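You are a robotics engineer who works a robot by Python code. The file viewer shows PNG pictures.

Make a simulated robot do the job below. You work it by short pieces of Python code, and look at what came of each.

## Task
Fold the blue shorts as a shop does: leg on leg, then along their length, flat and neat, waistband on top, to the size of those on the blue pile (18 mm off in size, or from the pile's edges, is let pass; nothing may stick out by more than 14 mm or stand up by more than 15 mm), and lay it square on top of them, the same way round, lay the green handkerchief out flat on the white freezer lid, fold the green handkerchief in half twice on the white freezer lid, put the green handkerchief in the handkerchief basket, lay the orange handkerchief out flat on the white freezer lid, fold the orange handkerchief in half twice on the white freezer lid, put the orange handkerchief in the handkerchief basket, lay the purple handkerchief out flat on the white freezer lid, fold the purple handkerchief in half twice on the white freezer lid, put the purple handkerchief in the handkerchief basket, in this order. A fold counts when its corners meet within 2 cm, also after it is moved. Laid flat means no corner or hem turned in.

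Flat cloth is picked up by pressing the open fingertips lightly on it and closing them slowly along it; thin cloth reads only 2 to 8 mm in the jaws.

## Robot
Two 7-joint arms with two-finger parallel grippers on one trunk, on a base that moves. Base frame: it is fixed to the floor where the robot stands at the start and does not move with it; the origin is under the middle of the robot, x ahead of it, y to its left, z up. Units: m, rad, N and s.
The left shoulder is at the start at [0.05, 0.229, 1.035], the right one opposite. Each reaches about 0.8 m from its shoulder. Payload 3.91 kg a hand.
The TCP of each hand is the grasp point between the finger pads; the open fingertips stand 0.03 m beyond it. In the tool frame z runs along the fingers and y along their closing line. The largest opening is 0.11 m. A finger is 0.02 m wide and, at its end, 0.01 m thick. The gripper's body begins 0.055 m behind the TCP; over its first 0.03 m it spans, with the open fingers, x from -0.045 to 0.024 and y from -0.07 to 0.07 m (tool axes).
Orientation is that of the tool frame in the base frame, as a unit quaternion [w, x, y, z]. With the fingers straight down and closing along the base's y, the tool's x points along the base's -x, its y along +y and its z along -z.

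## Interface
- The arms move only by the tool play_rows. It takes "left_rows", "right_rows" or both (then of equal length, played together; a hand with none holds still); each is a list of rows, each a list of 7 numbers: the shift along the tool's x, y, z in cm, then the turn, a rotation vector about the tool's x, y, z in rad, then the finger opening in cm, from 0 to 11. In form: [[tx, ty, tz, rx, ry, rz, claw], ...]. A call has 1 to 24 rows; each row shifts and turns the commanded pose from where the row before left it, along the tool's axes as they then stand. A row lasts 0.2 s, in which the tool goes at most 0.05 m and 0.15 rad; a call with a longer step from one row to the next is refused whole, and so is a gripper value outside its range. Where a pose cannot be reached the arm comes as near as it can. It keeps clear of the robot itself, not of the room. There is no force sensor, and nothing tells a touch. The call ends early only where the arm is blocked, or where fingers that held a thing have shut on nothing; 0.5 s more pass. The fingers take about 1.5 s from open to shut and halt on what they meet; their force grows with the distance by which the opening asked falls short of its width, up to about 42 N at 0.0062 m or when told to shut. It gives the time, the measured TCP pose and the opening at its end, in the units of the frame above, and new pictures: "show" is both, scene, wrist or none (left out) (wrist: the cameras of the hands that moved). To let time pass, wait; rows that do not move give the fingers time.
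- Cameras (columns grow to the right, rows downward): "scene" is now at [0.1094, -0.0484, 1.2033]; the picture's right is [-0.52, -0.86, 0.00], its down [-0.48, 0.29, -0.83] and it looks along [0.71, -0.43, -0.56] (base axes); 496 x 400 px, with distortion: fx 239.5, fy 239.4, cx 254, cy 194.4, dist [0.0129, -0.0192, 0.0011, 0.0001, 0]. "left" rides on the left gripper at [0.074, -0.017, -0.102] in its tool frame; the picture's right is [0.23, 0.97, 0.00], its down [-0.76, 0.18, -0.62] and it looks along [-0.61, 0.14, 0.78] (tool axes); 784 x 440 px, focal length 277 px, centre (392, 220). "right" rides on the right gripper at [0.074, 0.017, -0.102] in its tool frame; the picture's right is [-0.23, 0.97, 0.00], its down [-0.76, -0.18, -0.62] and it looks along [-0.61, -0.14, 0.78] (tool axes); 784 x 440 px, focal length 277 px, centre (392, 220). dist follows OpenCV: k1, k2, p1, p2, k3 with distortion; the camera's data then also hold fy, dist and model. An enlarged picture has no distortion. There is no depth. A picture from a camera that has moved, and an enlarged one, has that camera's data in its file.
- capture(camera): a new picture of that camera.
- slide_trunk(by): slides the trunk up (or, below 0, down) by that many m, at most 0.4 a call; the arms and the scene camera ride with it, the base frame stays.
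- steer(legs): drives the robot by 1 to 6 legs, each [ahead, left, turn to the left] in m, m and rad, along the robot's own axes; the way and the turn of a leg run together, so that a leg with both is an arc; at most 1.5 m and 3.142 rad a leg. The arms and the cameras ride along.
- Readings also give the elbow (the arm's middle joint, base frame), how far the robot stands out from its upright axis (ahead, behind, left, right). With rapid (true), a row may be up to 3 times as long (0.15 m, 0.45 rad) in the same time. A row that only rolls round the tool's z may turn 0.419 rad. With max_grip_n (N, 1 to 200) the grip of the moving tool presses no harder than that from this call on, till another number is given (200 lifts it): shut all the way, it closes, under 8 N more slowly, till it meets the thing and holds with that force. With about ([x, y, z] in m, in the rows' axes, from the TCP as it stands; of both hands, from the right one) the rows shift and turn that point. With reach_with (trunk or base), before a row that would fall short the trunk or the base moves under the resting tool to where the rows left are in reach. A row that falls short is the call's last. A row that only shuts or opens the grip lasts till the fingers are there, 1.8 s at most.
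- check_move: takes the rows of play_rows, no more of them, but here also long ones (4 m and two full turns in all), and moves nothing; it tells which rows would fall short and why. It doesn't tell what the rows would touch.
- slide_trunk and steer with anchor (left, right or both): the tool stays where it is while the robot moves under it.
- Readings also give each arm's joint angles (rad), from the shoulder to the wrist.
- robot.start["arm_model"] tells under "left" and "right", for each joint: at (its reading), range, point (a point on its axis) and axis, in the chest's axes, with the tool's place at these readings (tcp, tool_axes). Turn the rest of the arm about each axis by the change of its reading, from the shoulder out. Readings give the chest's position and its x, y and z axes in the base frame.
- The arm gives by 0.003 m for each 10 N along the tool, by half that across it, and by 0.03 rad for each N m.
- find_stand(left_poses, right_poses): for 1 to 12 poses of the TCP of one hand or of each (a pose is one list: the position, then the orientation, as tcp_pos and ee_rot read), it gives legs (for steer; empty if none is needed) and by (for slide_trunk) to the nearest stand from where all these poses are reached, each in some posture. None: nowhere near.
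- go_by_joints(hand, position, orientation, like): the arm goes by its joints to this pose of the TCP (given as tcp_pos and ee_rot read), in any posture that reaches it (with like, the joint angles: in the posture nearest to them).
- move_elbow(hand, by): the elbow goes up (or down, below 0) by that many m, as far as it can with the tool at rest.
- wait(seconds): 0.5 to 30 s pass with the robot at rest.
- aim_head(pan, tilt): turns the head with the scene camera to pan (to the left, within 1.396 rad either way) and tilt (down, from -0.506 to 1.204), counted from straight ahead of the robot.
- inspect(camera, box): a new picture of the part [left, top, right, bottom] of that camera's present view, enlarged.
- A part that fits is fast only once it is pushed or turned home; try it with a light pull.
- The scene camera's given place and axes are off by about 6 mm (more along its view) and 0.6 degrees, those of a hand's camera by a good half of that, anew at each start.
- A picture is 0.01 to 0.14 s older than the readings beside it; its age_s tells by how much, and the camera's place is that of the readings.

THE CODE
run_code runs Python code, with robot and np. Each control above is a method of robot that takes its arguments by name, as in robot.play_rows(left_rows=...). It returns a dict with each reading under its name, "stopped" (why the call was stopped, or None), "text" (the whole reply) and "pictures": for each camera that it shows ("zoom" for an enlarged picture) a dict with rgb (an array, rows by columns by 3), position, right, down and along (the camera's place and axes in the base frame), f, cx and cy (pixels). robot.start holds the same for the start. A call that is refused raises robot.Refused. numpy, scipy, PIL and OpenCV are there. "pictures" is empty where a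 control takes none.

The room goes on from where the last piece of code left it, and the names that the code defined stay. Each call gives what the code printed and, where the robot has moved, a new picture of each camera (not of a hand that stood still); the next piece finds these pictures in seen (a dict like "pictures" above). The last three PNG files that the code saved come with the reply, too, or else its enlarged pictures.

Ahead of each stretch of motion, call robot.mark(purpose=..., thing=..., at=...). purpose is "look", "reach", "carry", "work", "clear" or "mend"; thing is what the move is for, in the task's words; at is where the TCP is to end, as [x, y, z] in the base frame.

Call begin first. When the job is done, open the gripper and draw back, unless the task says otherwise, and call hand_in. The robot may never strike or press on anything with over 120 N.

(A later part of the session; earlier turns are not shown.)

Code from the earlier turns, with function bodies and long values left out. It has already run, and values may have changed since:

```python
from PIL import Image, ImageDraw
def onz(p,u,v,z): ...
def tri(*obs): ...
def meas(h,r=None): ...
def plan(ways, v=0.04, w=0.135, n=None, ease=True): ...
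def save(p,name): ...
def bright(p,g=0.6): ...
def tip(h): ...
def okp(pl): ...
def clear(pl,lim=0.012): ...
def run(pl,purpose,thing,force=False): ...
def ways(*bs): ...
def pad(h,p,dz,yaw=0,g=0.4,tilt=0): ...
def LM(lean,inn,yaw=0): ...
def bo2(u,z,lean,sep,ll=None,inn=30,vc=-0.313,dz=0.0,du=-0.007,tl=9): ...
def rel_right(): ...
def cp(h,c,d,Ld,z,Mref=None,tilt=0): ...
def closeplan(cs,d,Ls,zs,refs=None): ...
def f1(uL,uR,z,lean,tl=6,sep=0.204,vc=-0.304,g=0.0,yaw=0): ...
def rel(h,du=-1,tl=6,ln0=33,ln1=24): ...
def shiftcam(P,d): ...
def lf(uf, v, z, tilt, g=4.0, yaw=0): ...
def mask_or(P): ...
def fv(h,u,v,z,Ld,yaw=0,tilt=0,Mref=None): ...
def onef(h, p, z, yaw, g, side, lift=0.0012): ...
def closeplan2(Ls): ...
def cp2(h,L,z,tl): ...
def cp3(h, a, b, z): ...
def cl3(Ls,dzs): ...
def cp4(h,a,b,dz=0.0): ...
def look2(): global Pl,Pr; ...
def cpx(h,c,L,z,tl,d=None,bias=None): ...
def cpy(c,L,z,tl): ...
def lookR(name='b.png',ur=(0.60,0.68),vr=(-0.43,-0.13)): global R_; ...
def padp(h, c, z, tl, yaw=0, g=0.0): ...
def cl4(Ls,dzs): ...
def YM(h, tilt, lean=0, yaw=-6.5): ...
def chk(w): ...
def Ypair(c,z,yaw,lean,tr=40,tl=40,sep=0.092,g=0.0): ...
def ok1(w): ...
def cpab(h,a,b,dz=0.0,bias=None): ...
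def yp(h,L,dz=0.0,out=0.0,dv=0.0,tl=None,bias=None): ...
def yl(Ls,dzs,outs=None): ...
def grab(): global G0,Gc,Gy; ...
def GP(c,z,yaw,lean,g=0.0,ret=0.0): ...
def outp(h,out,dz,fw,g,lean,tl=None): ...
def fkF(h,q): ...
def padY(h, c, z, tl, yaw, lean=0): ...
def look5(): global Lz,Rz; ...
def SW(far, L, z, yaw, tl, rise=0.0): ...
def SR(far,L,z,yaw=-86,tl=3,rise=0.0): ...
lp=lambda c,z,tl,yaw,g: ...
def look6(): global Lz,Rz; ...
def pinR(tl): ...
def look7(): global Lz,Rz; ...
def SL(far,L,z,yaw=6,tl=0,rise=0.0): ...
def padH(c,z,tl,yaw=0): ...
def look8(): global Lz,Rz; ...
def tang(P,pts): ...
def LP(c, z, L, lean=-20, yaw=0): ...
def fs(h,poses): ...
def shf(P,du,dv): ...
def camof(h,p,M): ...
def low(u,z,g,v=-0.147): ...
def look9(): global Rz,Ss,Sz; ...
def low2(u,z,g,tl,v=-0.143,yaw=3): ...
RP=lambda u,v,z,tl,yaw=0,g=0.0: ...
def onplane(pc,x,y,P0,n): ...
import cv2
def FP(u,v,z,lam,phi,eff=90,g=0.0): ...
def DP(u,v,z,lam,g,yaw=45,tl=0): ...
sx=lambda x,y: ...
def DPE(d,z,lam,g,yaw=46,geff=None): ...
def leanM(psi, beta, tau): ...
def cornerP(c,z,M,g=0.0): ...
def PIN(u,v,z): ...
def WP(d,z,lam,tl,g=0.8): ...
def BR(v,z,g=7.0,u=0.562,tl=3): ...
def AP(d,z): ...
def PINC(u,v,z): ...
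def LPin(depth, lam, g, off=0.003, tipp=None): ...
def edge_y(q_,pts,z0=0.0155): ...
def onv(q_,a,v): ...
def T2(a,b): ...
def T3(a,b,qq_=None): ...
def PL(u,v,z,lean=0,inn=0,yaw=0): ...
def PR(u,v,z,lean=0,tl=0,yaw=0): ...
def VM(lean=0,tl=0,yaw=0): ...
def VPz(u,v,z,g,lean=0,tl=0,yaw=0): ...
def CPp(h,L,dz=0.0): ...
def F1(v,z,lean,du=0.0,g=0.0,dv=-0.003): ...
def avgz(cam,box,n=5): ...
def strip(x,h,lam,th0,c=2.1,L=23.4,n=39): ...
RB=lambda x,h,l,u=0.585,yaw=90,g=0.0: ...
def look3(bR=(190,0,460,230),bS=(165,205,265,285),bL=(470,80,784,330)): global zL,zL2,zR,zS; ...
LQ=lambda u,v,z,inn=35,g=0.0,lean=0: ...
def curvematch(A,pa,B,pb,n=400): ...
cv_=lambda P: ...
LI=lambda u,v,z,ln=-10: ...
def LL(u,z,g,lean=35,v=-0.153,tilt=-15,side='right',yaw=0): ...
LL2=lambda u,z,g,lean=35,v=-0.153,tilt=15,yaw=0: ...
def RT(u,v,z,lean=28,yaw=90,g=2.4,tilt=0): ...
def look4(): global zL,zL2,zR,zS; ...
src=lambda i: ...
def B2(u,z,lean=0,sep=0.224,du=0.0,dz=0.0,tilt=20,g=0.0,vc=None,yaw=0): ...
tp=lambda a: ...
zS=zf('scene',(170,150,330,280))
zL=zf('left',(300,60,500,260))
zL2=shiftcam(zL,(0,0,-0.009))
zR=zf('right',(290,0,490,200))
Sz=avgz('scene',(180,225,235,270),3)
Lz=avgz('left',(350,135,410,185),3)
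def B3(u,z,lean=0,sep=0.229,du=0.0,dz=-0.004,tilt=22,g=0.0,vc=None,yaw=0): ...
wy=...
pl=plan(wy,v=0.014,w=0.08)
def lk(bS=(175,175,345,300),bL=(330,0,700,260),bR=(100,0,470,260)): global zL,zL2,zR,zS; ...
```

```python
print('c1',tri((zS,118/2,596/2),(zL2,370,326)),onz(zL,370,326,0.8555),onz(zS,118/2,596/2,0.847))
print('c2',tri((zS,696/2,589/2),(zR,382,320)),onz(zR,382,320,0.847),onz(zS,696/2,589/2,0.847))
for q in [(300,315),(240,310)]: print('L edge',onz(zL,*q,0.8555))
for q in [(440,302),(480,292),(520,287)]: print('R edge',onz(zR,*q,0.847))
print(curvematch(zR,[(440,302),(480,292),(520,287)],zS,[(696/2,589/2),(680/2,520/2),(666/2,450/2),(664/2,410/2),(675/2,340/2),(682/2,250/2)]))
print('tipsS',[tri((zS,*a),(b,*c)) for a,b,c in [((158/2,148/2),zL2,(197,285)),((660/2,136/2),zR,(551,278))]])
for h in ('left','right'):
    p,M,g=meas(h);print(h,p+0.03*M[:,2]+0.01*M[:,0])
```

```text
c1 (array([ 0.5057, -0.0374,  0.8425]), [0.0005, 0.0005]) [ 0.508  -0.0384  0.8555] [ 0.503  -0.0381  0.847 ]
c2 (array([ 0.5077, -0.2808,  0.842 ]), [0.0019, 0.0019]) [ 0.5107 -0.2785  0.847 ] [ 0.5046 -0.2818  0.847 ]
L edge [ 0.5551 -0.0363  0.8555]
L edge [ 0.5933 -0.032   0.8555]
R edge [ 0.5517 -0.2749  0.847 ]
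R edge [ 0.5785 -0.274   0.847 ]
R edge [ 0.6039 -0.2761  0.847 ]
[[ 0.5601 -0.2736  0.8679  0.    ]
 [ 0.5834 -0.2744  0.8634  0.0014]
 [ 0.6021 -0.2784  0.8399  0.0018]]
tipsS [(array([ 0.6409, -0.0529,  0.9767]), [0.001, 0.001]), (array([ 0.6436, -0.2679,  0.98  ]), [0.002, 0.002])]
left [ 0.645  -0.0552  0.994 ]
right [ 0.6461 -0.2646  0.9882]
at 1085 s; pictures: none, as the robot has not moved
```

```python
from scipy.optimize import minimize
def elast(x,h,lean,th0,L=23.0,Lg=2.8,N=46):
    ds=L/N;B=Lg**3;te=np.radians(90+lean)
    def f(th):
        y=np.cumsum(np.sin(th))*ds;d=np.diff(np.r_[th,te]);wd=np.r_[np.ones(N-1),2.0]
        pen=np.minimum(y,0)
        E=B/2*np.sum(wd*d*d)/ds+np.sum(y)*ds+200*np.sum(pen**2)
        g=np.zeros(N);gd=B*wd*d/ds;g-=gd;g[1:]+=gd[:-1]
        gy=ds+400*pen;g+=np.cumsum(gy[::-1])[::-1]*np.cos(th)*ds
        return E,g
    cons=[dict(type='eq',fun=lambda th:np.array([np.sum(np.cos(th))*ds-x,np.sum(np.sin(th))*ds-h]),jac=lambda th:np.array([-np.sin(th)*ds,np.cos(th)*ds]))]
    r=minimize(f,th0,jac=True,constraints=cons,method='SLSQP',options=dict(maxiter=600,ftol=1e-9));th=r.x
    J=np.array([-np.sin(th)*ds,np.cos(th)*ds]);lam=np.linalg.lstsq(J.T,f(th)[1],rcond=None)[0]
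    return th,np.r_[0,np.cumsum(np.cos(th))*ds],np.r_[0,np.cumsum(np.sin(th))*ds],lam
def simpath(path,L=23.0,Lg=2.8,name='a.png'):
    th=np.clip(np.linspace(-0.6,2.0,46),0,np.pi/2);im=np.full((640,900,3),255,np.uint8)
    for k,(x,h,l) in enumerate(path):
        th,X,Y,lam=elast(x,h,l,th,L,Lg);N_=L-lam[1]
        print((x,h,l),'Fx/w %.2f  N/w %.1f  mu %.2f  far %.1f'%(lam[0],N_,lam[0]/N_,X.max()))
        cv2.polylines(im,[np.c_[60+X*40,620-Y*40].astype(np.int32)],False,(int(255*k/len(path)),0,int(255-255*k/len(path))),2)
    Image.fromarray(im).save(name)
simpath([(13.6,13.8,0),(11.5,13.6,8),(9.3,12.9,18),(7.3,11.6,26),(5.5,10,32),(4,8.2,38),(2.8,6,44),(1.9,3.8,50),(1.3,2,55),(1.2,1.2,55)],name='a.png')
print()
simpath([(13.6,13.8,0),(12,12.6,8),(10,11.3,18),(8,10,26),(6,8.4,32),(4.5,6.8,38),(3,5,44),(2,3.3,50),(1.3,2,55),(1.2,1.2,55)],name='b.png')
```

```text
(13.6, 13.8, 0) Fx/w 2.48  N/w 6.7  mu 0.37  far 13.6
(11.5, 13.6, 8) Fx/w -0.03  N/w 9.2  mu -0.00  far 11.7
(9.3, 12.9, 18) Fx/w -1.63  N/w 11.5  mu -0.14  far 11.3
(7.3, 11.6, 26) Fx/w -2.50  N/w 13.9  mu -0.18  far 11.5
(5.5, 10, 32) Fx/w -2.72  N/w 15.8  mu -0.17  far 11.6
(4, 8.2, 38) Fx/w -2.45  N/w 17.4  mu -0.14  far 11.7
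(2.8, 6, 44) Fx/w -1.80  N/w 18.6  mu -0.10  far 11.7
(1.9, 3.8, 50) Fx/w -0.95  N/w 19.3  mu -0.05  far 11.5
(1.3, 2, 55) Fx/w -0.04  N/w 19.5  mu -0.00  far 11.2
(1.2, 1.2, 55) Fx/w 0.38  N/w 19.5  mu 0.02  far 11.0

(13.6, 13.8, 0) Fx/w 2.48  N/w 6.7  mu 0.37  far 13.6
(12, 12.6, 8) Fx/w -0.45  N/w 10.6  mu -0.04  far 12.4
(10, 11.3, 18) Fx/w -2.08  N/w 13.7  mu -0.15  far 12.5
(8, 10, 26) Fx/w -2.67  N/w 15.9  mu -0.17  far 12.6
(6, 8.4, 32) Fx/w -2.62  N/w 17.6  mu -0.15  far 12.5
(4.5, 6.8, 38) Fx/w -2.17  N/w 18.7  mu -0.12  far 12.3
(3, 5, 44) Fx/w -1.44  N/w 19.3  mu -0.07  far 11.9
(2, 3.3, 50) Fx/w -0.69  N/w 19.6  mu -0.04  far 11.5
(1.3, 2, 55) Fx/w -0.04  N/w 19.5  mu -0.00  far 11.2
(1.2, 1.2, 55) Fx/w 0.38  N/w 19.5  mu 0.02  far 11.0
at 1085 s; pictures: a.png, b.png
```

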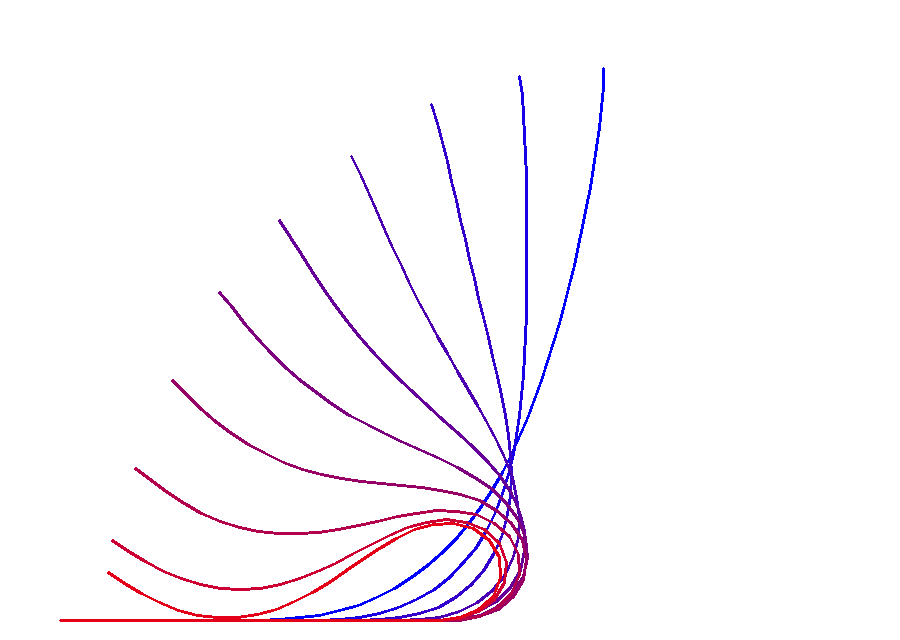

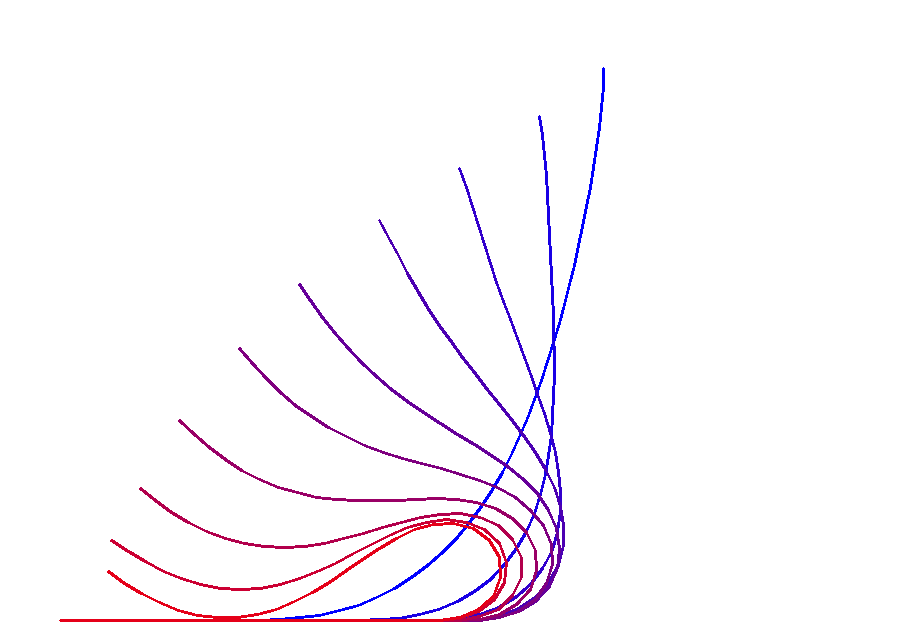

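```python
U0=0.5107;DU0=-0.0027
def BX(x,h,lean,g=0.0,sep=0.229,vc=-0.159,du=None,tilt=22,dz=-0.002): return B3(U0+x/100,0.847+h/100,lean,sep,DU0 if du is None else du,dz,tilt,g,vc)
wy=ways(BX(11.5,13.2,8),BX(9.3,12.4,17),BX(7.3,11.1,24),BX(5.5,9.4,30),BX(4,7.5,35),BX(3,5.8,38))
pl=plan(wy,v=0.013,w=0.07)
fin_=plan(ways(BX(1.9,3.6,40),BX(1.4,1.4,40)));print(okp(fin_),clear(fin_))
ok=run(pl,'work','purple handkerchief (first fold)')
lk((175,205,345,300),(250,0,620,260),(170,0,540,260))
```

```text
ok {'hands': 0.146}
ok 13 {'hands': 0.146}
left pos [ 0.5207 -0.0332  0.9349] err mm [-0.2  0.1  1. ] rot err 0.006 gap 0.0017 q [1.002, 1.005, -1.452, 2.133, -2.543, 0.836, -0.319] elb [0.2748 0.2992 1.1259]
right pos [ 0.5243 -0.2844  0.9275] err mm [0.7 0.3 0.6] rot err 0.003 gap 0.0017 q [1.506, 0.784, -2.058, 2.08, -2.702, 0.733, 0.176] elb [ 0.3457 -0.6164  1.1979]
base [ 0.0684 -0.1811] -0.007 chest z 1.2227 out [0.49, 0.3, 0.54, 0.5] t 1088.4
at 1089 s; pictures: scene, right, left, a.png, b.png, c.png
```

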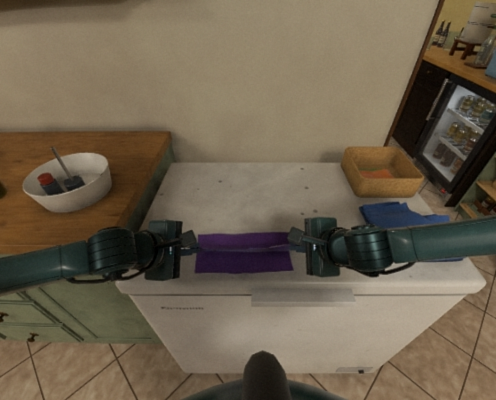

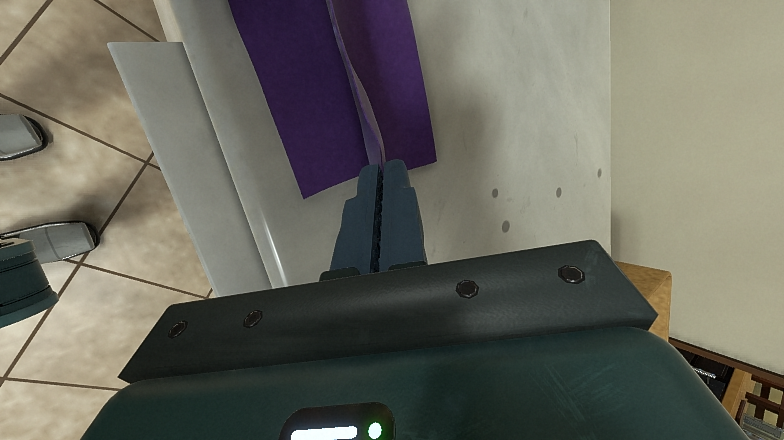

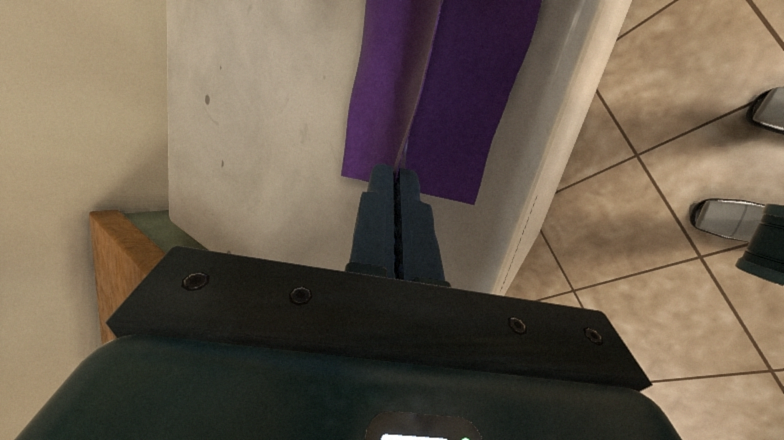

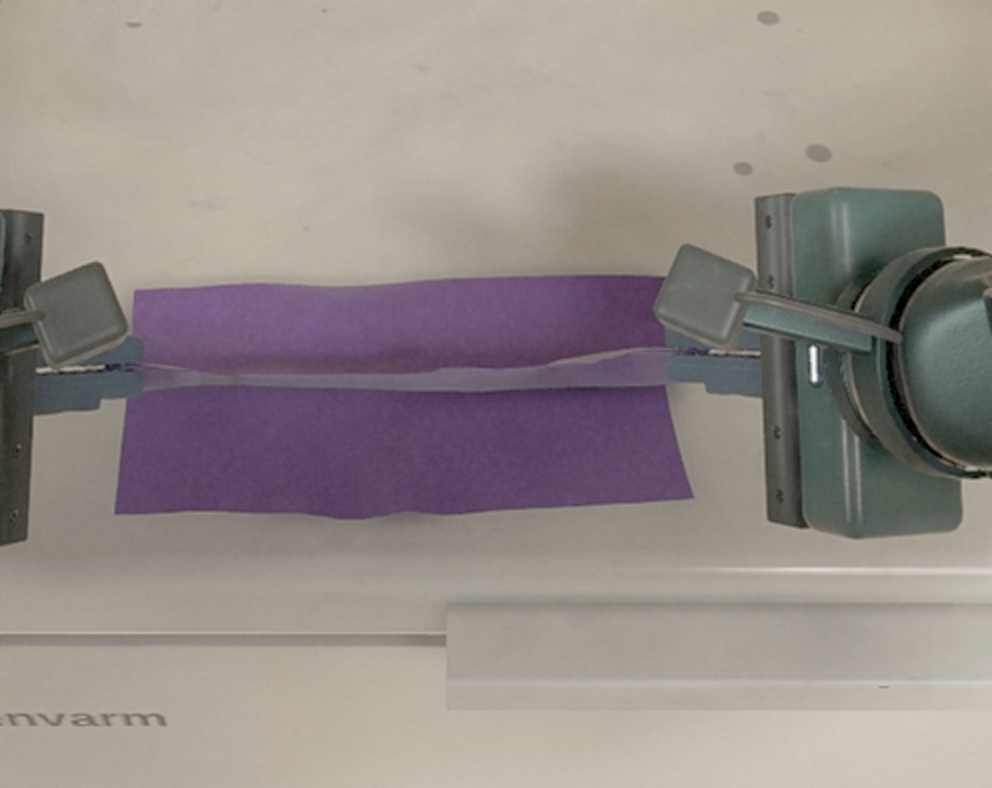

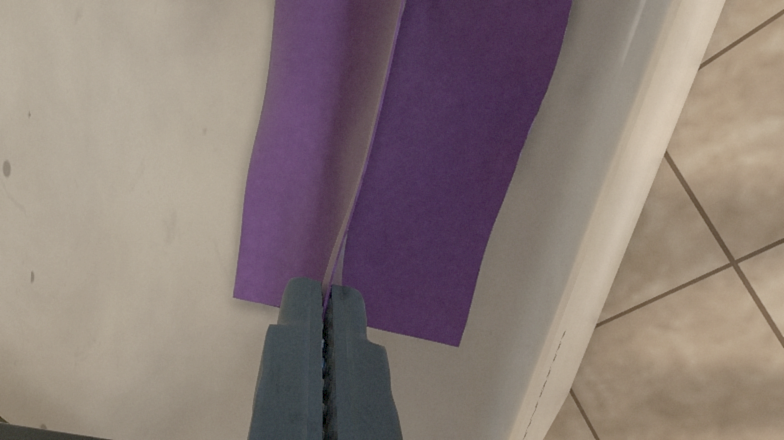

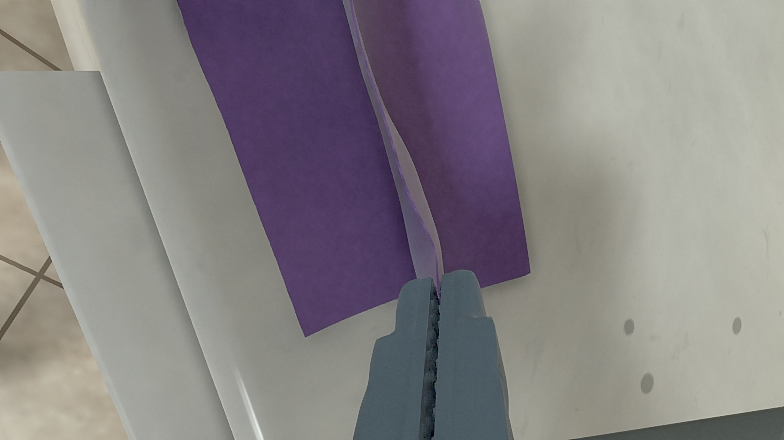

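```python
print('c1',tri((zS,115/2,514/2),(zL2,459,346)),onz(zL,459,346,0.8555))
print('c2',tri((zS,693/2,498/2),(zR,305,337)),onz(zR,305,337,0.847))
print('foldL',tri((zS,135/2,291/2),(zL2,234,297)),[onz(zL,234,297,z) for z in (0.86,0.87)])
print('foldR',[onz(zR,530,273,z) for z in (0.85,0.86)])
print('fold far silhouette',[onz(zS,x/2,y/2,0.86) for x,y in [(135,291),(260,284),(360,286),(500,278),(660,277)]])
print('top hem',curvematch(zR,[(352,40),(385,110),(410,170)],zS,[(150,367),(240,376),(400,375),(440,369),(520,366),(600,355),(660,349)][:0] or [(x/2,y/2) for x,y in [(150,367),(240,376),(400,375),(440,369),(520,366),(600,355),(660,349)]]))
print('belly',[np.round(onz(zS,400/2,390/2,z),3) for z in (0.85,0.86,0.87,0.88)],[np.round(onz(zR,385,165,z),3) for z in (0.85,0.86,0.87,0.88)])
```

```text
c1 (array([ 0.507 , -0.0349,  0.8373]), [0.0006, 0.0006]) [ 0.505  -0.0369  0.8555]
c2 (array([ 0.5124, -0.2812,  0.8383]), [0.0013, 0.0013]) [ 0.5106 -0.2788  0.847 ]
foldL (array([ 0.5987, -0.033 ,  0.874 ]), [0.0002, 0.0002]) [array([ 0.6192, -0.028 ,  0.86  ]), array([ 0.6104, -0.0301,  0.87  ])]
foldR [array([ 0.6274, -0.279 ,  0.85  ]), array([ 0.6188, -0.2777,  0.86  ])]
fold far silhouette [array([ 0.6099, -0.0291,  0.86  ]), array([ 0.6138, -0.0877,  0.86  ]), array([ 0.6122, -0.1353,  0.86  ]), array([ 0.6167, -0.2018,  0.86  ]), array([ 0.6168, -0.2782,  0.86  ])]
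top hem [[ 0.5319 -0.1989  0.9058  0.    ]
 [ 0.549  -0.2097  0.8833  0.    ]
 [ 0.5591 -0.2272  0.873   0.    ]]
belly [array([ 0.56 , -0.155,  0.85 ]), array([ 0.553, -0.156,  0.86 ]), array([ 0.546, -0.156,  0.87 ]), array([ 0.539, -0.157,  0.88 ])] [array([ 0.561, -0.22 ,  0.85 ]), array([ 0.556, -0.222,  0.86 ]), array([ 0.551, -0.224,  0.87 ]), array([ 0.546, -0.226,  0.88 ])]
at 1089 s; pictures: none, as the robot has not moved
```

```python
for Lg in (2.8,2.2,1.7):
    print(Lg)
    simpath([(13.6,13.8,0),(9.3,12.4,17),(5.5,9.4,30),(3,5.6,38),(2,4.2,40),(1.4,2.8,42),(1.2,1.3,42)],L=22.6,Lg=Lg,name='s%d.png'%int(Lg*10))
ims=[np.array(Image.open('s%d.png'%k))[300:,:600] for k in (28,22,17)]
Image.fromarray(np.vstack(ims)).save('a.png')
zR=avgz('right',(330,60,460,200),3);save(bright(zR,0.45),'c.png')
zL=avgz('left',(320,60,460,210),3);save(bright(zL,0.5),'b.png');zL2=shiftcam(zL,(0,0,-0.009))
```

```text
2.8
(13.6, 13.8, 0) Fx/w 3.18  N/w 5.7  mu 0.56  far 13.6
(9.3, 12.4, 17) Fx/w -1.72  N/w 11.8  mu -0.15  far 11.3
(5.5, 9.4, 30) Fx/w -2.69  N/w 16.2  mu -0.17  far 11.7
(3, 5.6, 38) Fx/w -1.63  N/w 18.8  mu -0.09  far 11.6
(2, 4.2, 40) Fx/w -0.98  N/w 19.1  mu -0.05  far 11.2
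(1.4, 2.8, 42) Fx/w -0.21  N/w 19.3  mu -0.01  far 11.0
(1.2, 1.3, 42) Fx/w 0.41  N/w 20.2  mu 0.02  far 10.8
2.2
(13.6, 13.8, 0) Fx/w 3.33  N/w 5.6  mu 0.60  far 13.6
(9.3, 12.4, 17) Fx/w -1.27  N/w 11.3  mu -0.11  far 11.1
(5.5, 9.4, 30) Fx/w -2.09  N/w 15.3  mu -0.14  far 11.6
(3, 5.6, 38) Fx/w -1.01  N/w 17.4  mu -0.06  far 11.4
(2, 4.2, 40) Fx/w -0.11  N/w 17.5  mu -0.01  far 10.9
(1.4, 2.8, 42) Fx/w 0.27  N/w 18.4  mu 0.01  far 10.7
(1.2, 1.3, 42) Fx/w 0.03  N/w 20.8  mu 0.00  far 11.0
1.7
(13.6, 13.8, 0) Fx/w 3.40  N/w 5.5  mu 0.62  far 13.6
(9.3, 12.4, 17) Fx/w -0.96  N/w 10.9  mu -0.09  far 10.9
(5.5, 9.4, 30) Fx/w -1.56  N/w 14.6  mu -0.11  far 11.4
(3, 5.6, 38) Fx/w 0.26  N/w 16.5  mu 0.02  far 10.2
(2, 4.2, 40) Fx/w -0.02  N/w 17.7  mu -0.00  far 10.6
(1.4, 2.8, 42) Fx/w 0.04  N/w 19.0  mu 0.00  far 10.8
(1.2, 1.3, 42) Fx/w -0.01  N/w 20.6  mu -0.00  far 11.1
at 1089 s; pictures: a.png, c.png, b.png
```

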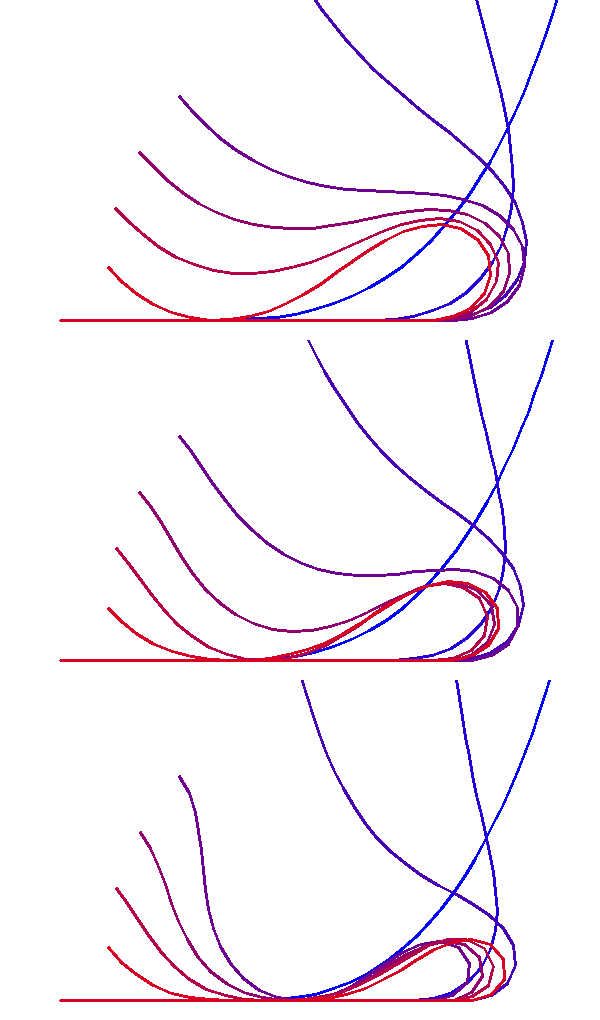

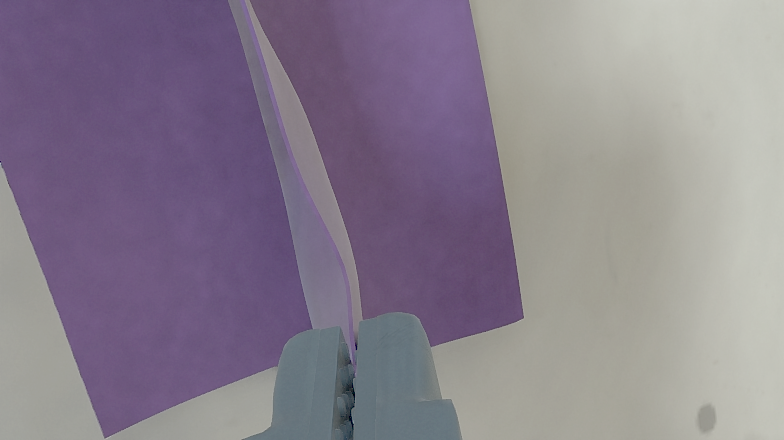

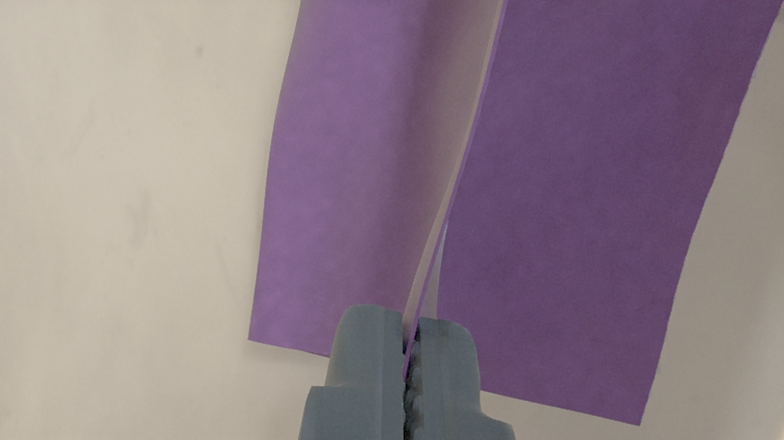

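```python
def simc(path,L=22.6,Lg=1.9,ext=1.35,n=6,draw=None):
    th=np.clip(np.linspace(-0.6,2.0,46),0,np.pi/2);path=np.array(path,float);out=[]
    pts=[path[0]]+[a+(b-a)*k/n for a,b in zip(path[:-1],path[1:]) for k in range(1,n+1)]
    for x,h,l in pts:
        th,X,Y,lam=elast(x,h,l,th,L,Lg);i0=int(np.argmax(X));ds=L/46
        top_=np.arange(i0+4,47)
        if len(top_)==0: continue
        j=top_[np.argmin(Y[top_])]
        if Y[j]<0.17 and X[j]<X[i0]-2:
            return 'contact at hand (%.1f,%.1f) xc %.1f far %.1f overshoot %.2f'%(x,h,X[j],X[i0],(46-j)*ds+ext-X[j])
    return 'no contact; belly %.2f far %.1f'%(Y[j],X[i0])
pre=[(13.6,13.8,0),(9.3,12.4,17),(5.5,9.4,30)]
for Lg in (1.7,1.9,2.1):
    print(Lg,'now',simc(pre+[(4,7.5,35),(3,5.6,38)],Lg=Lg,n=3))
    for nm,p in [('cont',[(4,7.5,35),(3,5.6,38),(1.9,3.6,40),(1.2,1.3,42)]),('A',[(5.5,7.5,38),(4.2,5.0,42),(2.6,2.9,45),(1.2,1.3,45)]),('B',[(5.5,7.0,42),(3.8,4.2,50),(2.2,2.4,55),(1.2,1.3,55)]),('C',[(6,6.5,42),(4.2,3.6,48),(2.4,2.0,50),(1.4,1.2,50)]),('T',[(3,7.5,45),(1.3,4.5,50),(0.8,2.6,52),(0.8,1.2,52)])]:
        print('  ',nm,simc(pre+p,Lg=Lg,n=4))
```

```text
1.7 now contact at hand (3.3,6.2) xc 6.0 far 10.1 overshoot 2.72
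   cont contact at hand (3.5,6.5) xc 6.2 far 9.9 overshoot 3.04
   A contact at hand (4.2,5.0) xc 7.2 far 11.1 overshoot 0.52
   B contact at hand (4.2,4.9) xc 7.4 far 11.2 overshoot 0.36
   C contact at hand (4.7,4.3) xc 7.9 far 11.7 overshoot -0.64
   T contact at hand (2.6,6.8) xc 5.2 far 9.4 overshoot 3.98
1.9 now no contact; belly 0.58 far 10.7
   cont contact at hand (2.7,5.1) xc 5.8 far 10.4 overshoot 1.95
   A contact at hand (3.4,4.0) xc 6.6 far 11.3 overshoot 0.11
   B contact at hand (3.4,3.8) xc 6.9 far 11.4 overshoot -0.13
   C contact at hand (4.2,3.6) xc 7.3 far 11.9 overshoot -1.02
   T contact at hand (2.1,6.0) xc 5.3 far 9.6 overshoot 3.37
2.1 now no contact; belly 1.80 far 11.4
   cont contact at hand (2.2,4.1) xc 5.8 far 10.5 overshoot 1.41
   A contact at hand (2.6,2.9) xc 6.3 far 11.3 overshoot -0.02
   B contact at hand (2.6,2.9) xc 6.4 far 11.3 overshoot -0.11
   C contact at hand (2.9,2.4) xc 6.4 far 11.6 overshoot -0.61
   T contact at hand (1.3,4.5) xc 5.2 far 10.0 overshoot 2.51
at 1089 s; pictures: none, as the robot has not moved
```

```python
simpath([(13.6,13.8,0),(9.3,12.4,17),(5.5,9.4,30),(3,5.8,38),(4.2,7.5,38),(5.7,7.4,38),(4.9,6.0,40),(4.2,5,42)],L=22.6,Lg=1.9,name='s.png')
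pl=plan(ways(BX(4.2,7.5,38),BX(5.7,7.4,38),BX(5.0,6.1,40)),v=0.008,w=0.07)
ok=run(pl,'work','purple handkerchief (first fold)')
lk((175,205,345,300),(250,0,620,260),(170,0,540,260))
```

```text
(13.6, 13.8, 0) Fx/w 3.38  N/w 5.5  mu 0.61  far 13.6
(9.3, 12.4, 17) Fx/w -1.08  N/w 11.0  mu -0.10  far 11.0
(5.5, 9.4, 30) Fx/w -1.80  N/w 14.8  mu -0.12  far 11.5
(3, 5.8, 38) Fx/w -0.13  N/w 16.4  mu -0.01  far 10.8
(4.2, 7.5, 38) Fx/w -1.28  N/w 16.1  mu -0.08  far 11.5
(5.7, 7.4, 38) Fx/w -1.59  N/w 16.5  mu -0.10  far 12.4
(4.9, 6.0, 40) Fx/w -1.07  N/w 17.2  mu -0.06  far 12.3
(4.2, 5, 42) Fx/w -0.42  N/w 17.4  mu -0.02  far 12.0
ok 7 {'hands': 0.146}
left pos [ 0.5401 -0.0334  0.9367] err mm [-0.  -0.1  0.4] rot err 0.005 gap 0.0017 q [1.005, 0.981, -1.433, 2.08, -2.545, 0.813, -0.349] elb [0.2803 0.2949 1.122 ]
right pos [ 0.5442 -0.2843  0.9298] err mm [1.3 0.5 0.5] rot err 0.005 gap 0.0017 q [1.518, 0.764, -2.054, 2.028, -2.705, 0.703, 0.166] elb [ 0.3492 -0.6121  1.199 ]
base [ 0.0684 -0.1811] -0.007 chest z 1.2207 out [0.51, 0.3, 0.54, 0.5] t 1090.4
at 1090 s; pictures: scene, right, left, a.png, b.png, c.png
```

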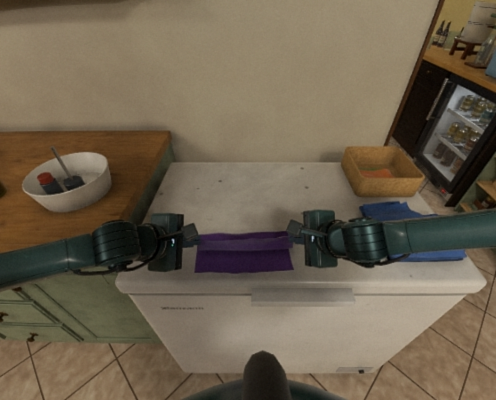

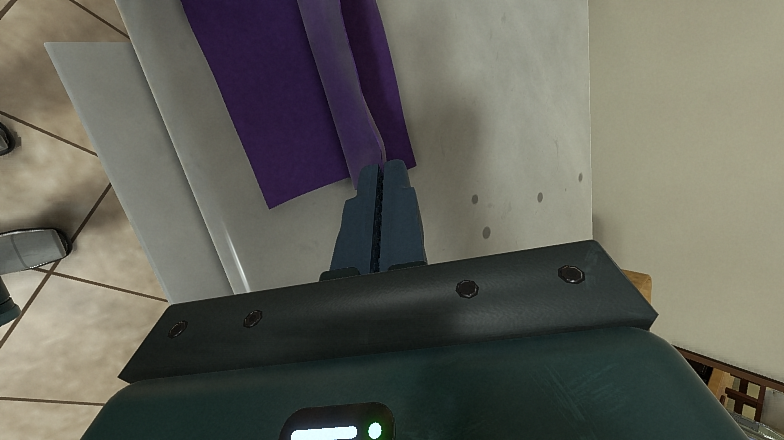

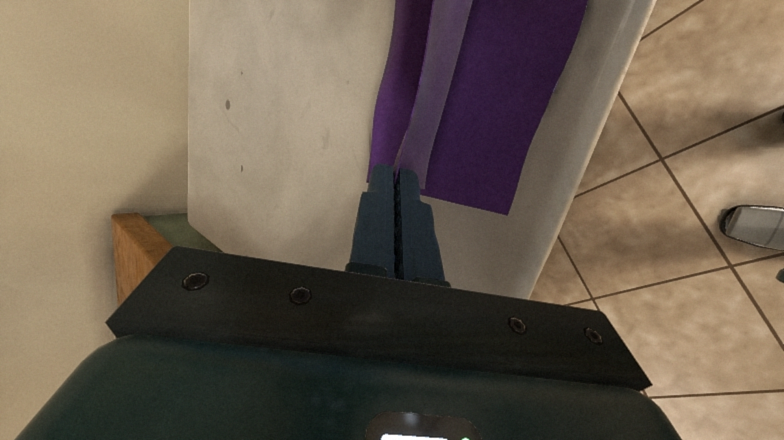

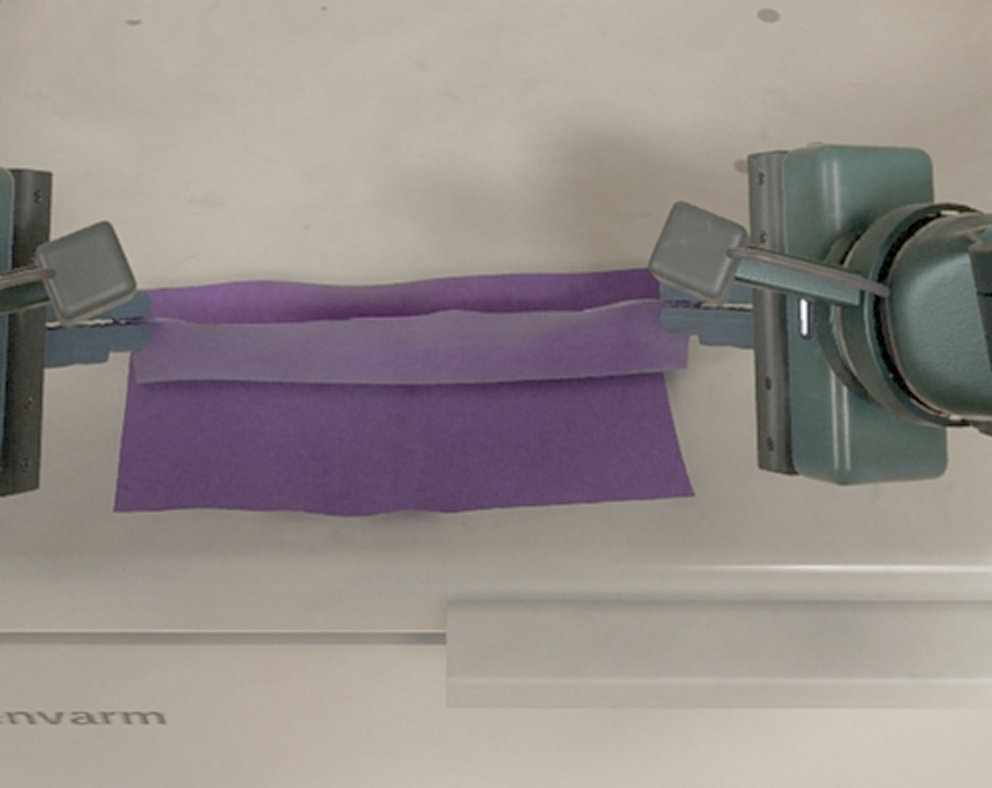

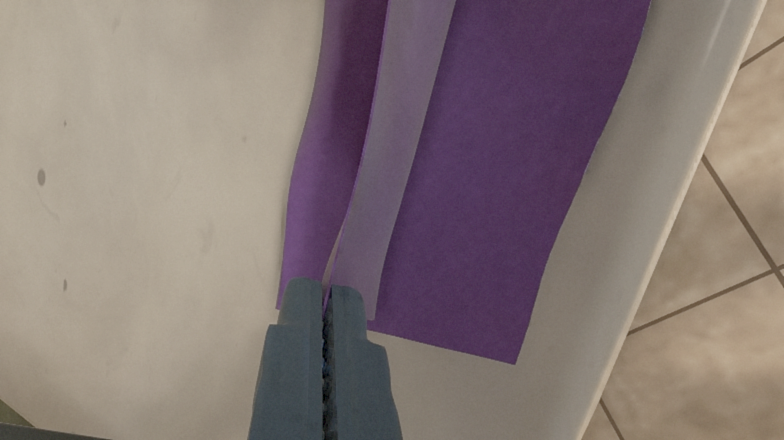

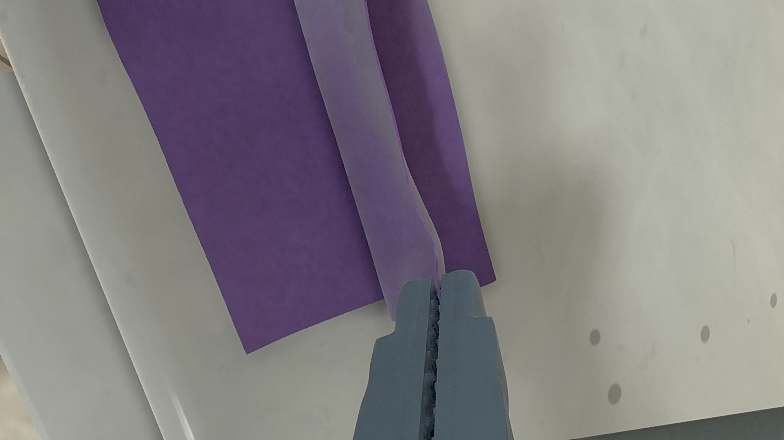

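```python
print('c1',tri((zS,114/2,511/2),(zL2,516,364)),onz(zL,516,364,0.8555))
print('c2',tri((zS,695/2,496/2),(zR,247,353)),onz(zR,247,353,0.847))
print('bellyL',tri((zS,138/2,383/2),(zL2,374,320)),[np.round(onz(zL,374,320,z),4) for z in (0.86,0.865,0.87,0.88)])
print('bellyR',tri((zS,686/2,367/2),(zR,393,320)),[np.round(onz(zR,393,320,z),4) for z in (0.852,0.857,0.862,0.872)])
print('foldL',[np.round(onz(zL,276,308,z),4) for z in (0.86,0.865,0.87)])
print('foldR',[np.round(onz(zR,496,280,z),4) for z in (0.852,0.857,0.862)])
print(zL['position'],zR['position'],zS['position'])
zR_=avgz('right',(335,130,425,215),3);save(bright(zR_,0.45),'c.png')
zL_=avgz('left',(355,135,445,215),3);save(bright(zL_,0.4),'b.png')
z1=avgz('scene',(188,225,228,275),3);z2=avgz('scene',(265,222,305,275),3)
Image.fromarray(np.hstack([bright(z1,0.45)['rgb'],bright(z2,0.45)['rgb']])).resize((1488,591)).save('a.png')
```

```text
c1 (array([ 0.5067, -0.035 ,  0.8383]), [0.0005, 0.0005]) [ 0.5055 -0.0368  0.8555]
c2 (array([ 0.5121, -0.2814,  0.8387]), [0.0017, 0.0017]) [ 0.511  -0.2786  0.847 ]
bellyL (array([ 0.5676, -0.036 ,  0.8449]), [0.0005, 0.0005]) [array([ 0.5648, -0.0374,  0.86  ]), array([ 0.5623, -0.0382,  0.865 ]), array([ 0.5598, -0.039 ,  0.87  ]), array([ 0.5549, -0.0407,  0.88  ])]
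bellyR (array([ 0.5718, -0.2841,  0.8489]), [0.0017, 0.0017]) [array([ 0.5706, -0.2819,  0.852 ]), array([ 0.5682, -0.2812,  0.857 ]), array([ 0.5659, -0.2804,  0.862 ]), array([ 0.5611, -0.2789,  0.872 ])]
foldL [array([ 0.6182, -0.0287,  0.86  ]), array([ 0.6142, -0.0298,  0.865 ]), array([ 0.6103, -0.0308,  0.87  ])]
foldR [array([ 0.6302, -0.2778,  0.852 ]), array([ 0.6263, -0.2772,  0.857 ]), array([ 0.6223, -0.2766,  0.862 ])]
[ 0.4755 -0.0667  1.0404] [ 0.4831 -0.2543  1.0365] [ 0.1847 -0.1803  1.3777]
at 1090 s; pictures: c.png, b.png, a.png
```

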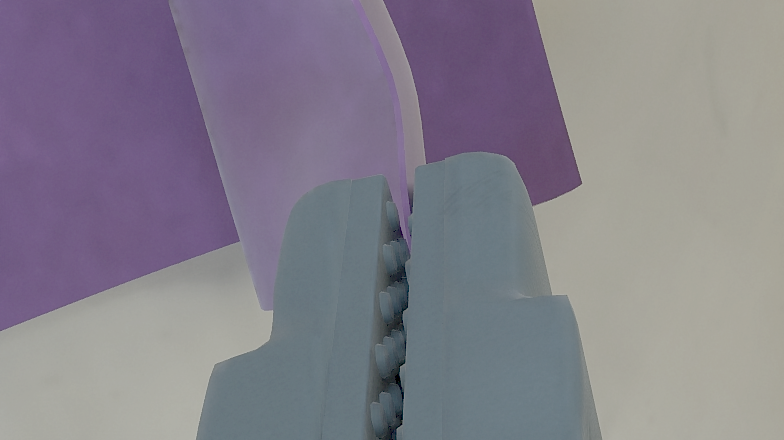

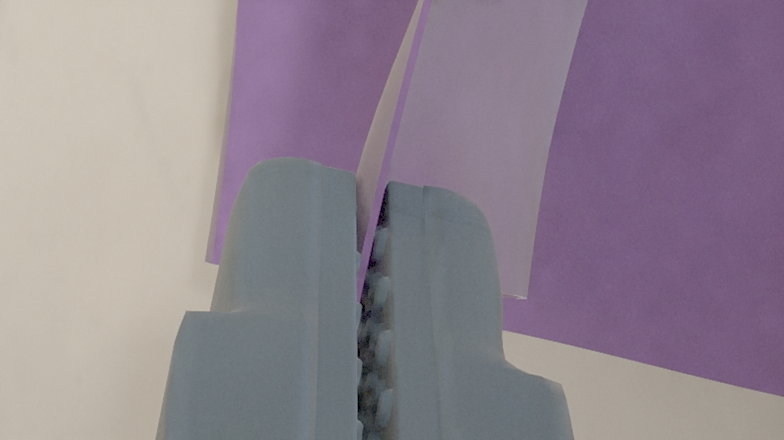

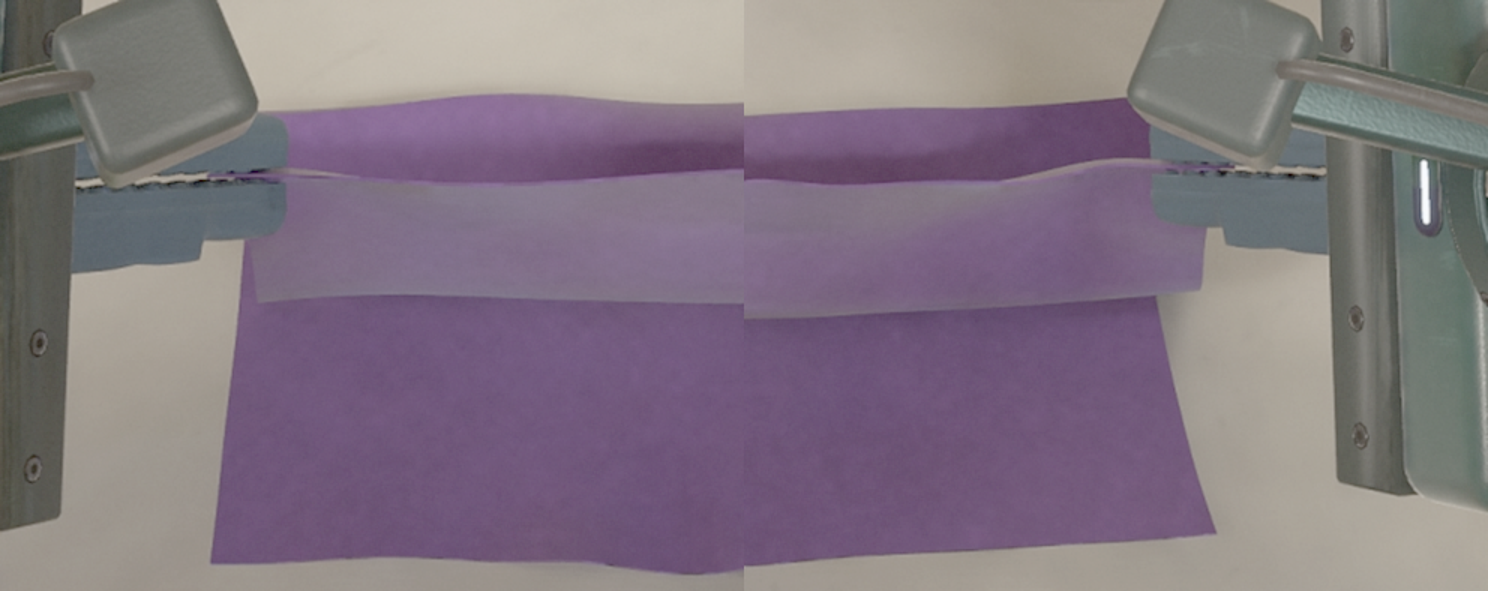

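```python
for Lg in (1.5,1.8):
    print(Lg)
    for nm,p in [('A',[(9.3,10.2,22),(7.4,8.6,32),(5.6,6.8,38),(4.2,5.0,42),(2.6,2.9,45),(1.2,1.3,45)]),('C',[(9.5,9.8,22),(8.2,8.1,30),(6.6,6.3,38),(5.2,4.7,42),(3.2,2.7,45),(1.3,1.2,45)]),('D',[(9.5,9.8,22),(7.8,8.3,30),(6.1,6.5,38),(4.7,4.8,42),(3,2.8,45),(1.3,1.2,45)])]:
        print('  ',nm,simc([(13.6,13.8,0),(11,11.5,10)]+p,L=23.0,Lg=Lg,n=4))
simpath([(13.6,13.8,0),(11,11.5,10),(9.5,9.8,22),(8.2,8.1,30),(6.6,6.3,38),(5.2,4.7,42)],L=23,Lg=1.7,name='a.png')
```

```text
1.5
   A contact at hand (5.2,6.3) xc 7.7 far 11.1 overshoot 1.16
   C contact at hand (5.9,5.5) xc 8.2 far 11.8 overshoot -0.38
   D contact at hand (5.8,6.1) xc 7.9 far 11.5 overshoot 0.42
1.8
   A contact at hand (4.2,5.0) xc 7.4 far 11.3 overshoot 0.47
   C contact at hand (4.7,4.2) xc 7.7 far 12.0 overshoot -0.86
   D contact at hand (4.3,4.3) xc 7.7 far 11.8 overshoot -0.38
(13.6, 13.8, 0) Fx/w 2.79  N/w 6.4  mu 0.44  far 13.6
(11, 11.5, 10) Fx/w -0.88  N/w 12.2  mu -0.07  far 12.3
(9.5, 9.8, 22) Fx/w -1.57  N/w 14.7  mu -0.11  far 13.0
(8.2, 8.1, 30) Fx/w -1.60  N/w 16.4  mu -0.10  far 13.4
(6.6, 6.3, 38) Fx/w -1.09  N/w 17.4  mu -0.06  far 13.2
(5.2, 4.7, 42) Fx/w 0.37  N/w 17.5  mu 0.02  far 12.0
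at 1090 s; pictures: a.png
```

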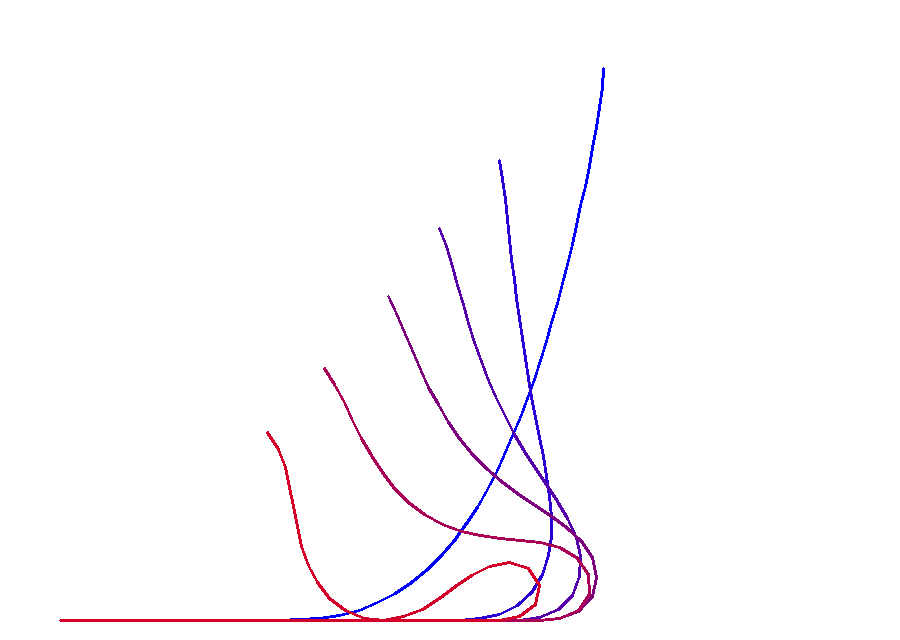

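```python
pl=plan(ways(BX(6.6,9.0,30),BX(10.8,11.0,14),BX(9.9,9.6,22),BX(8.4,7.9,30),BX(6.8,6.2,38),BX(5.3,4.6,42)),v=0.011,w=0.07)
ok=run(pl,'work','purple handkerchief (first fold)')
lk((175,205,345,300),(250,0,620,260),(170,0,540,260))
```

```text
ok 18 {'hands': 0.146}
left pos [ 0.5427 -0.033   0.9216] err mm [0.3 0.3 0.9] rot err 0.006 gap 0.0017 q [0.969, 0.97, -1.456, 2.051, -2.651, 0.759, -0.307] elb [0.278  0.2929 1.1161]
right pos [ 0.5459 -0.2842  0.9141] err mm [0.8 0.5 0.4] rot err 0.003 gap 0.0017 q [1.424, 0.766, -2.018, 2.0, -2.826, 0.712, 0.194] elb [ 0.3463 -0.6119  1.1791]
base [ 0.0684 -0.1811] -0.007 chest z 1.2223 out [0.51, 0.3, 0.54, 0.5] t 1094.5
at 1095 s; pictures: scene, right, left, a.png, b.png, c.png
```

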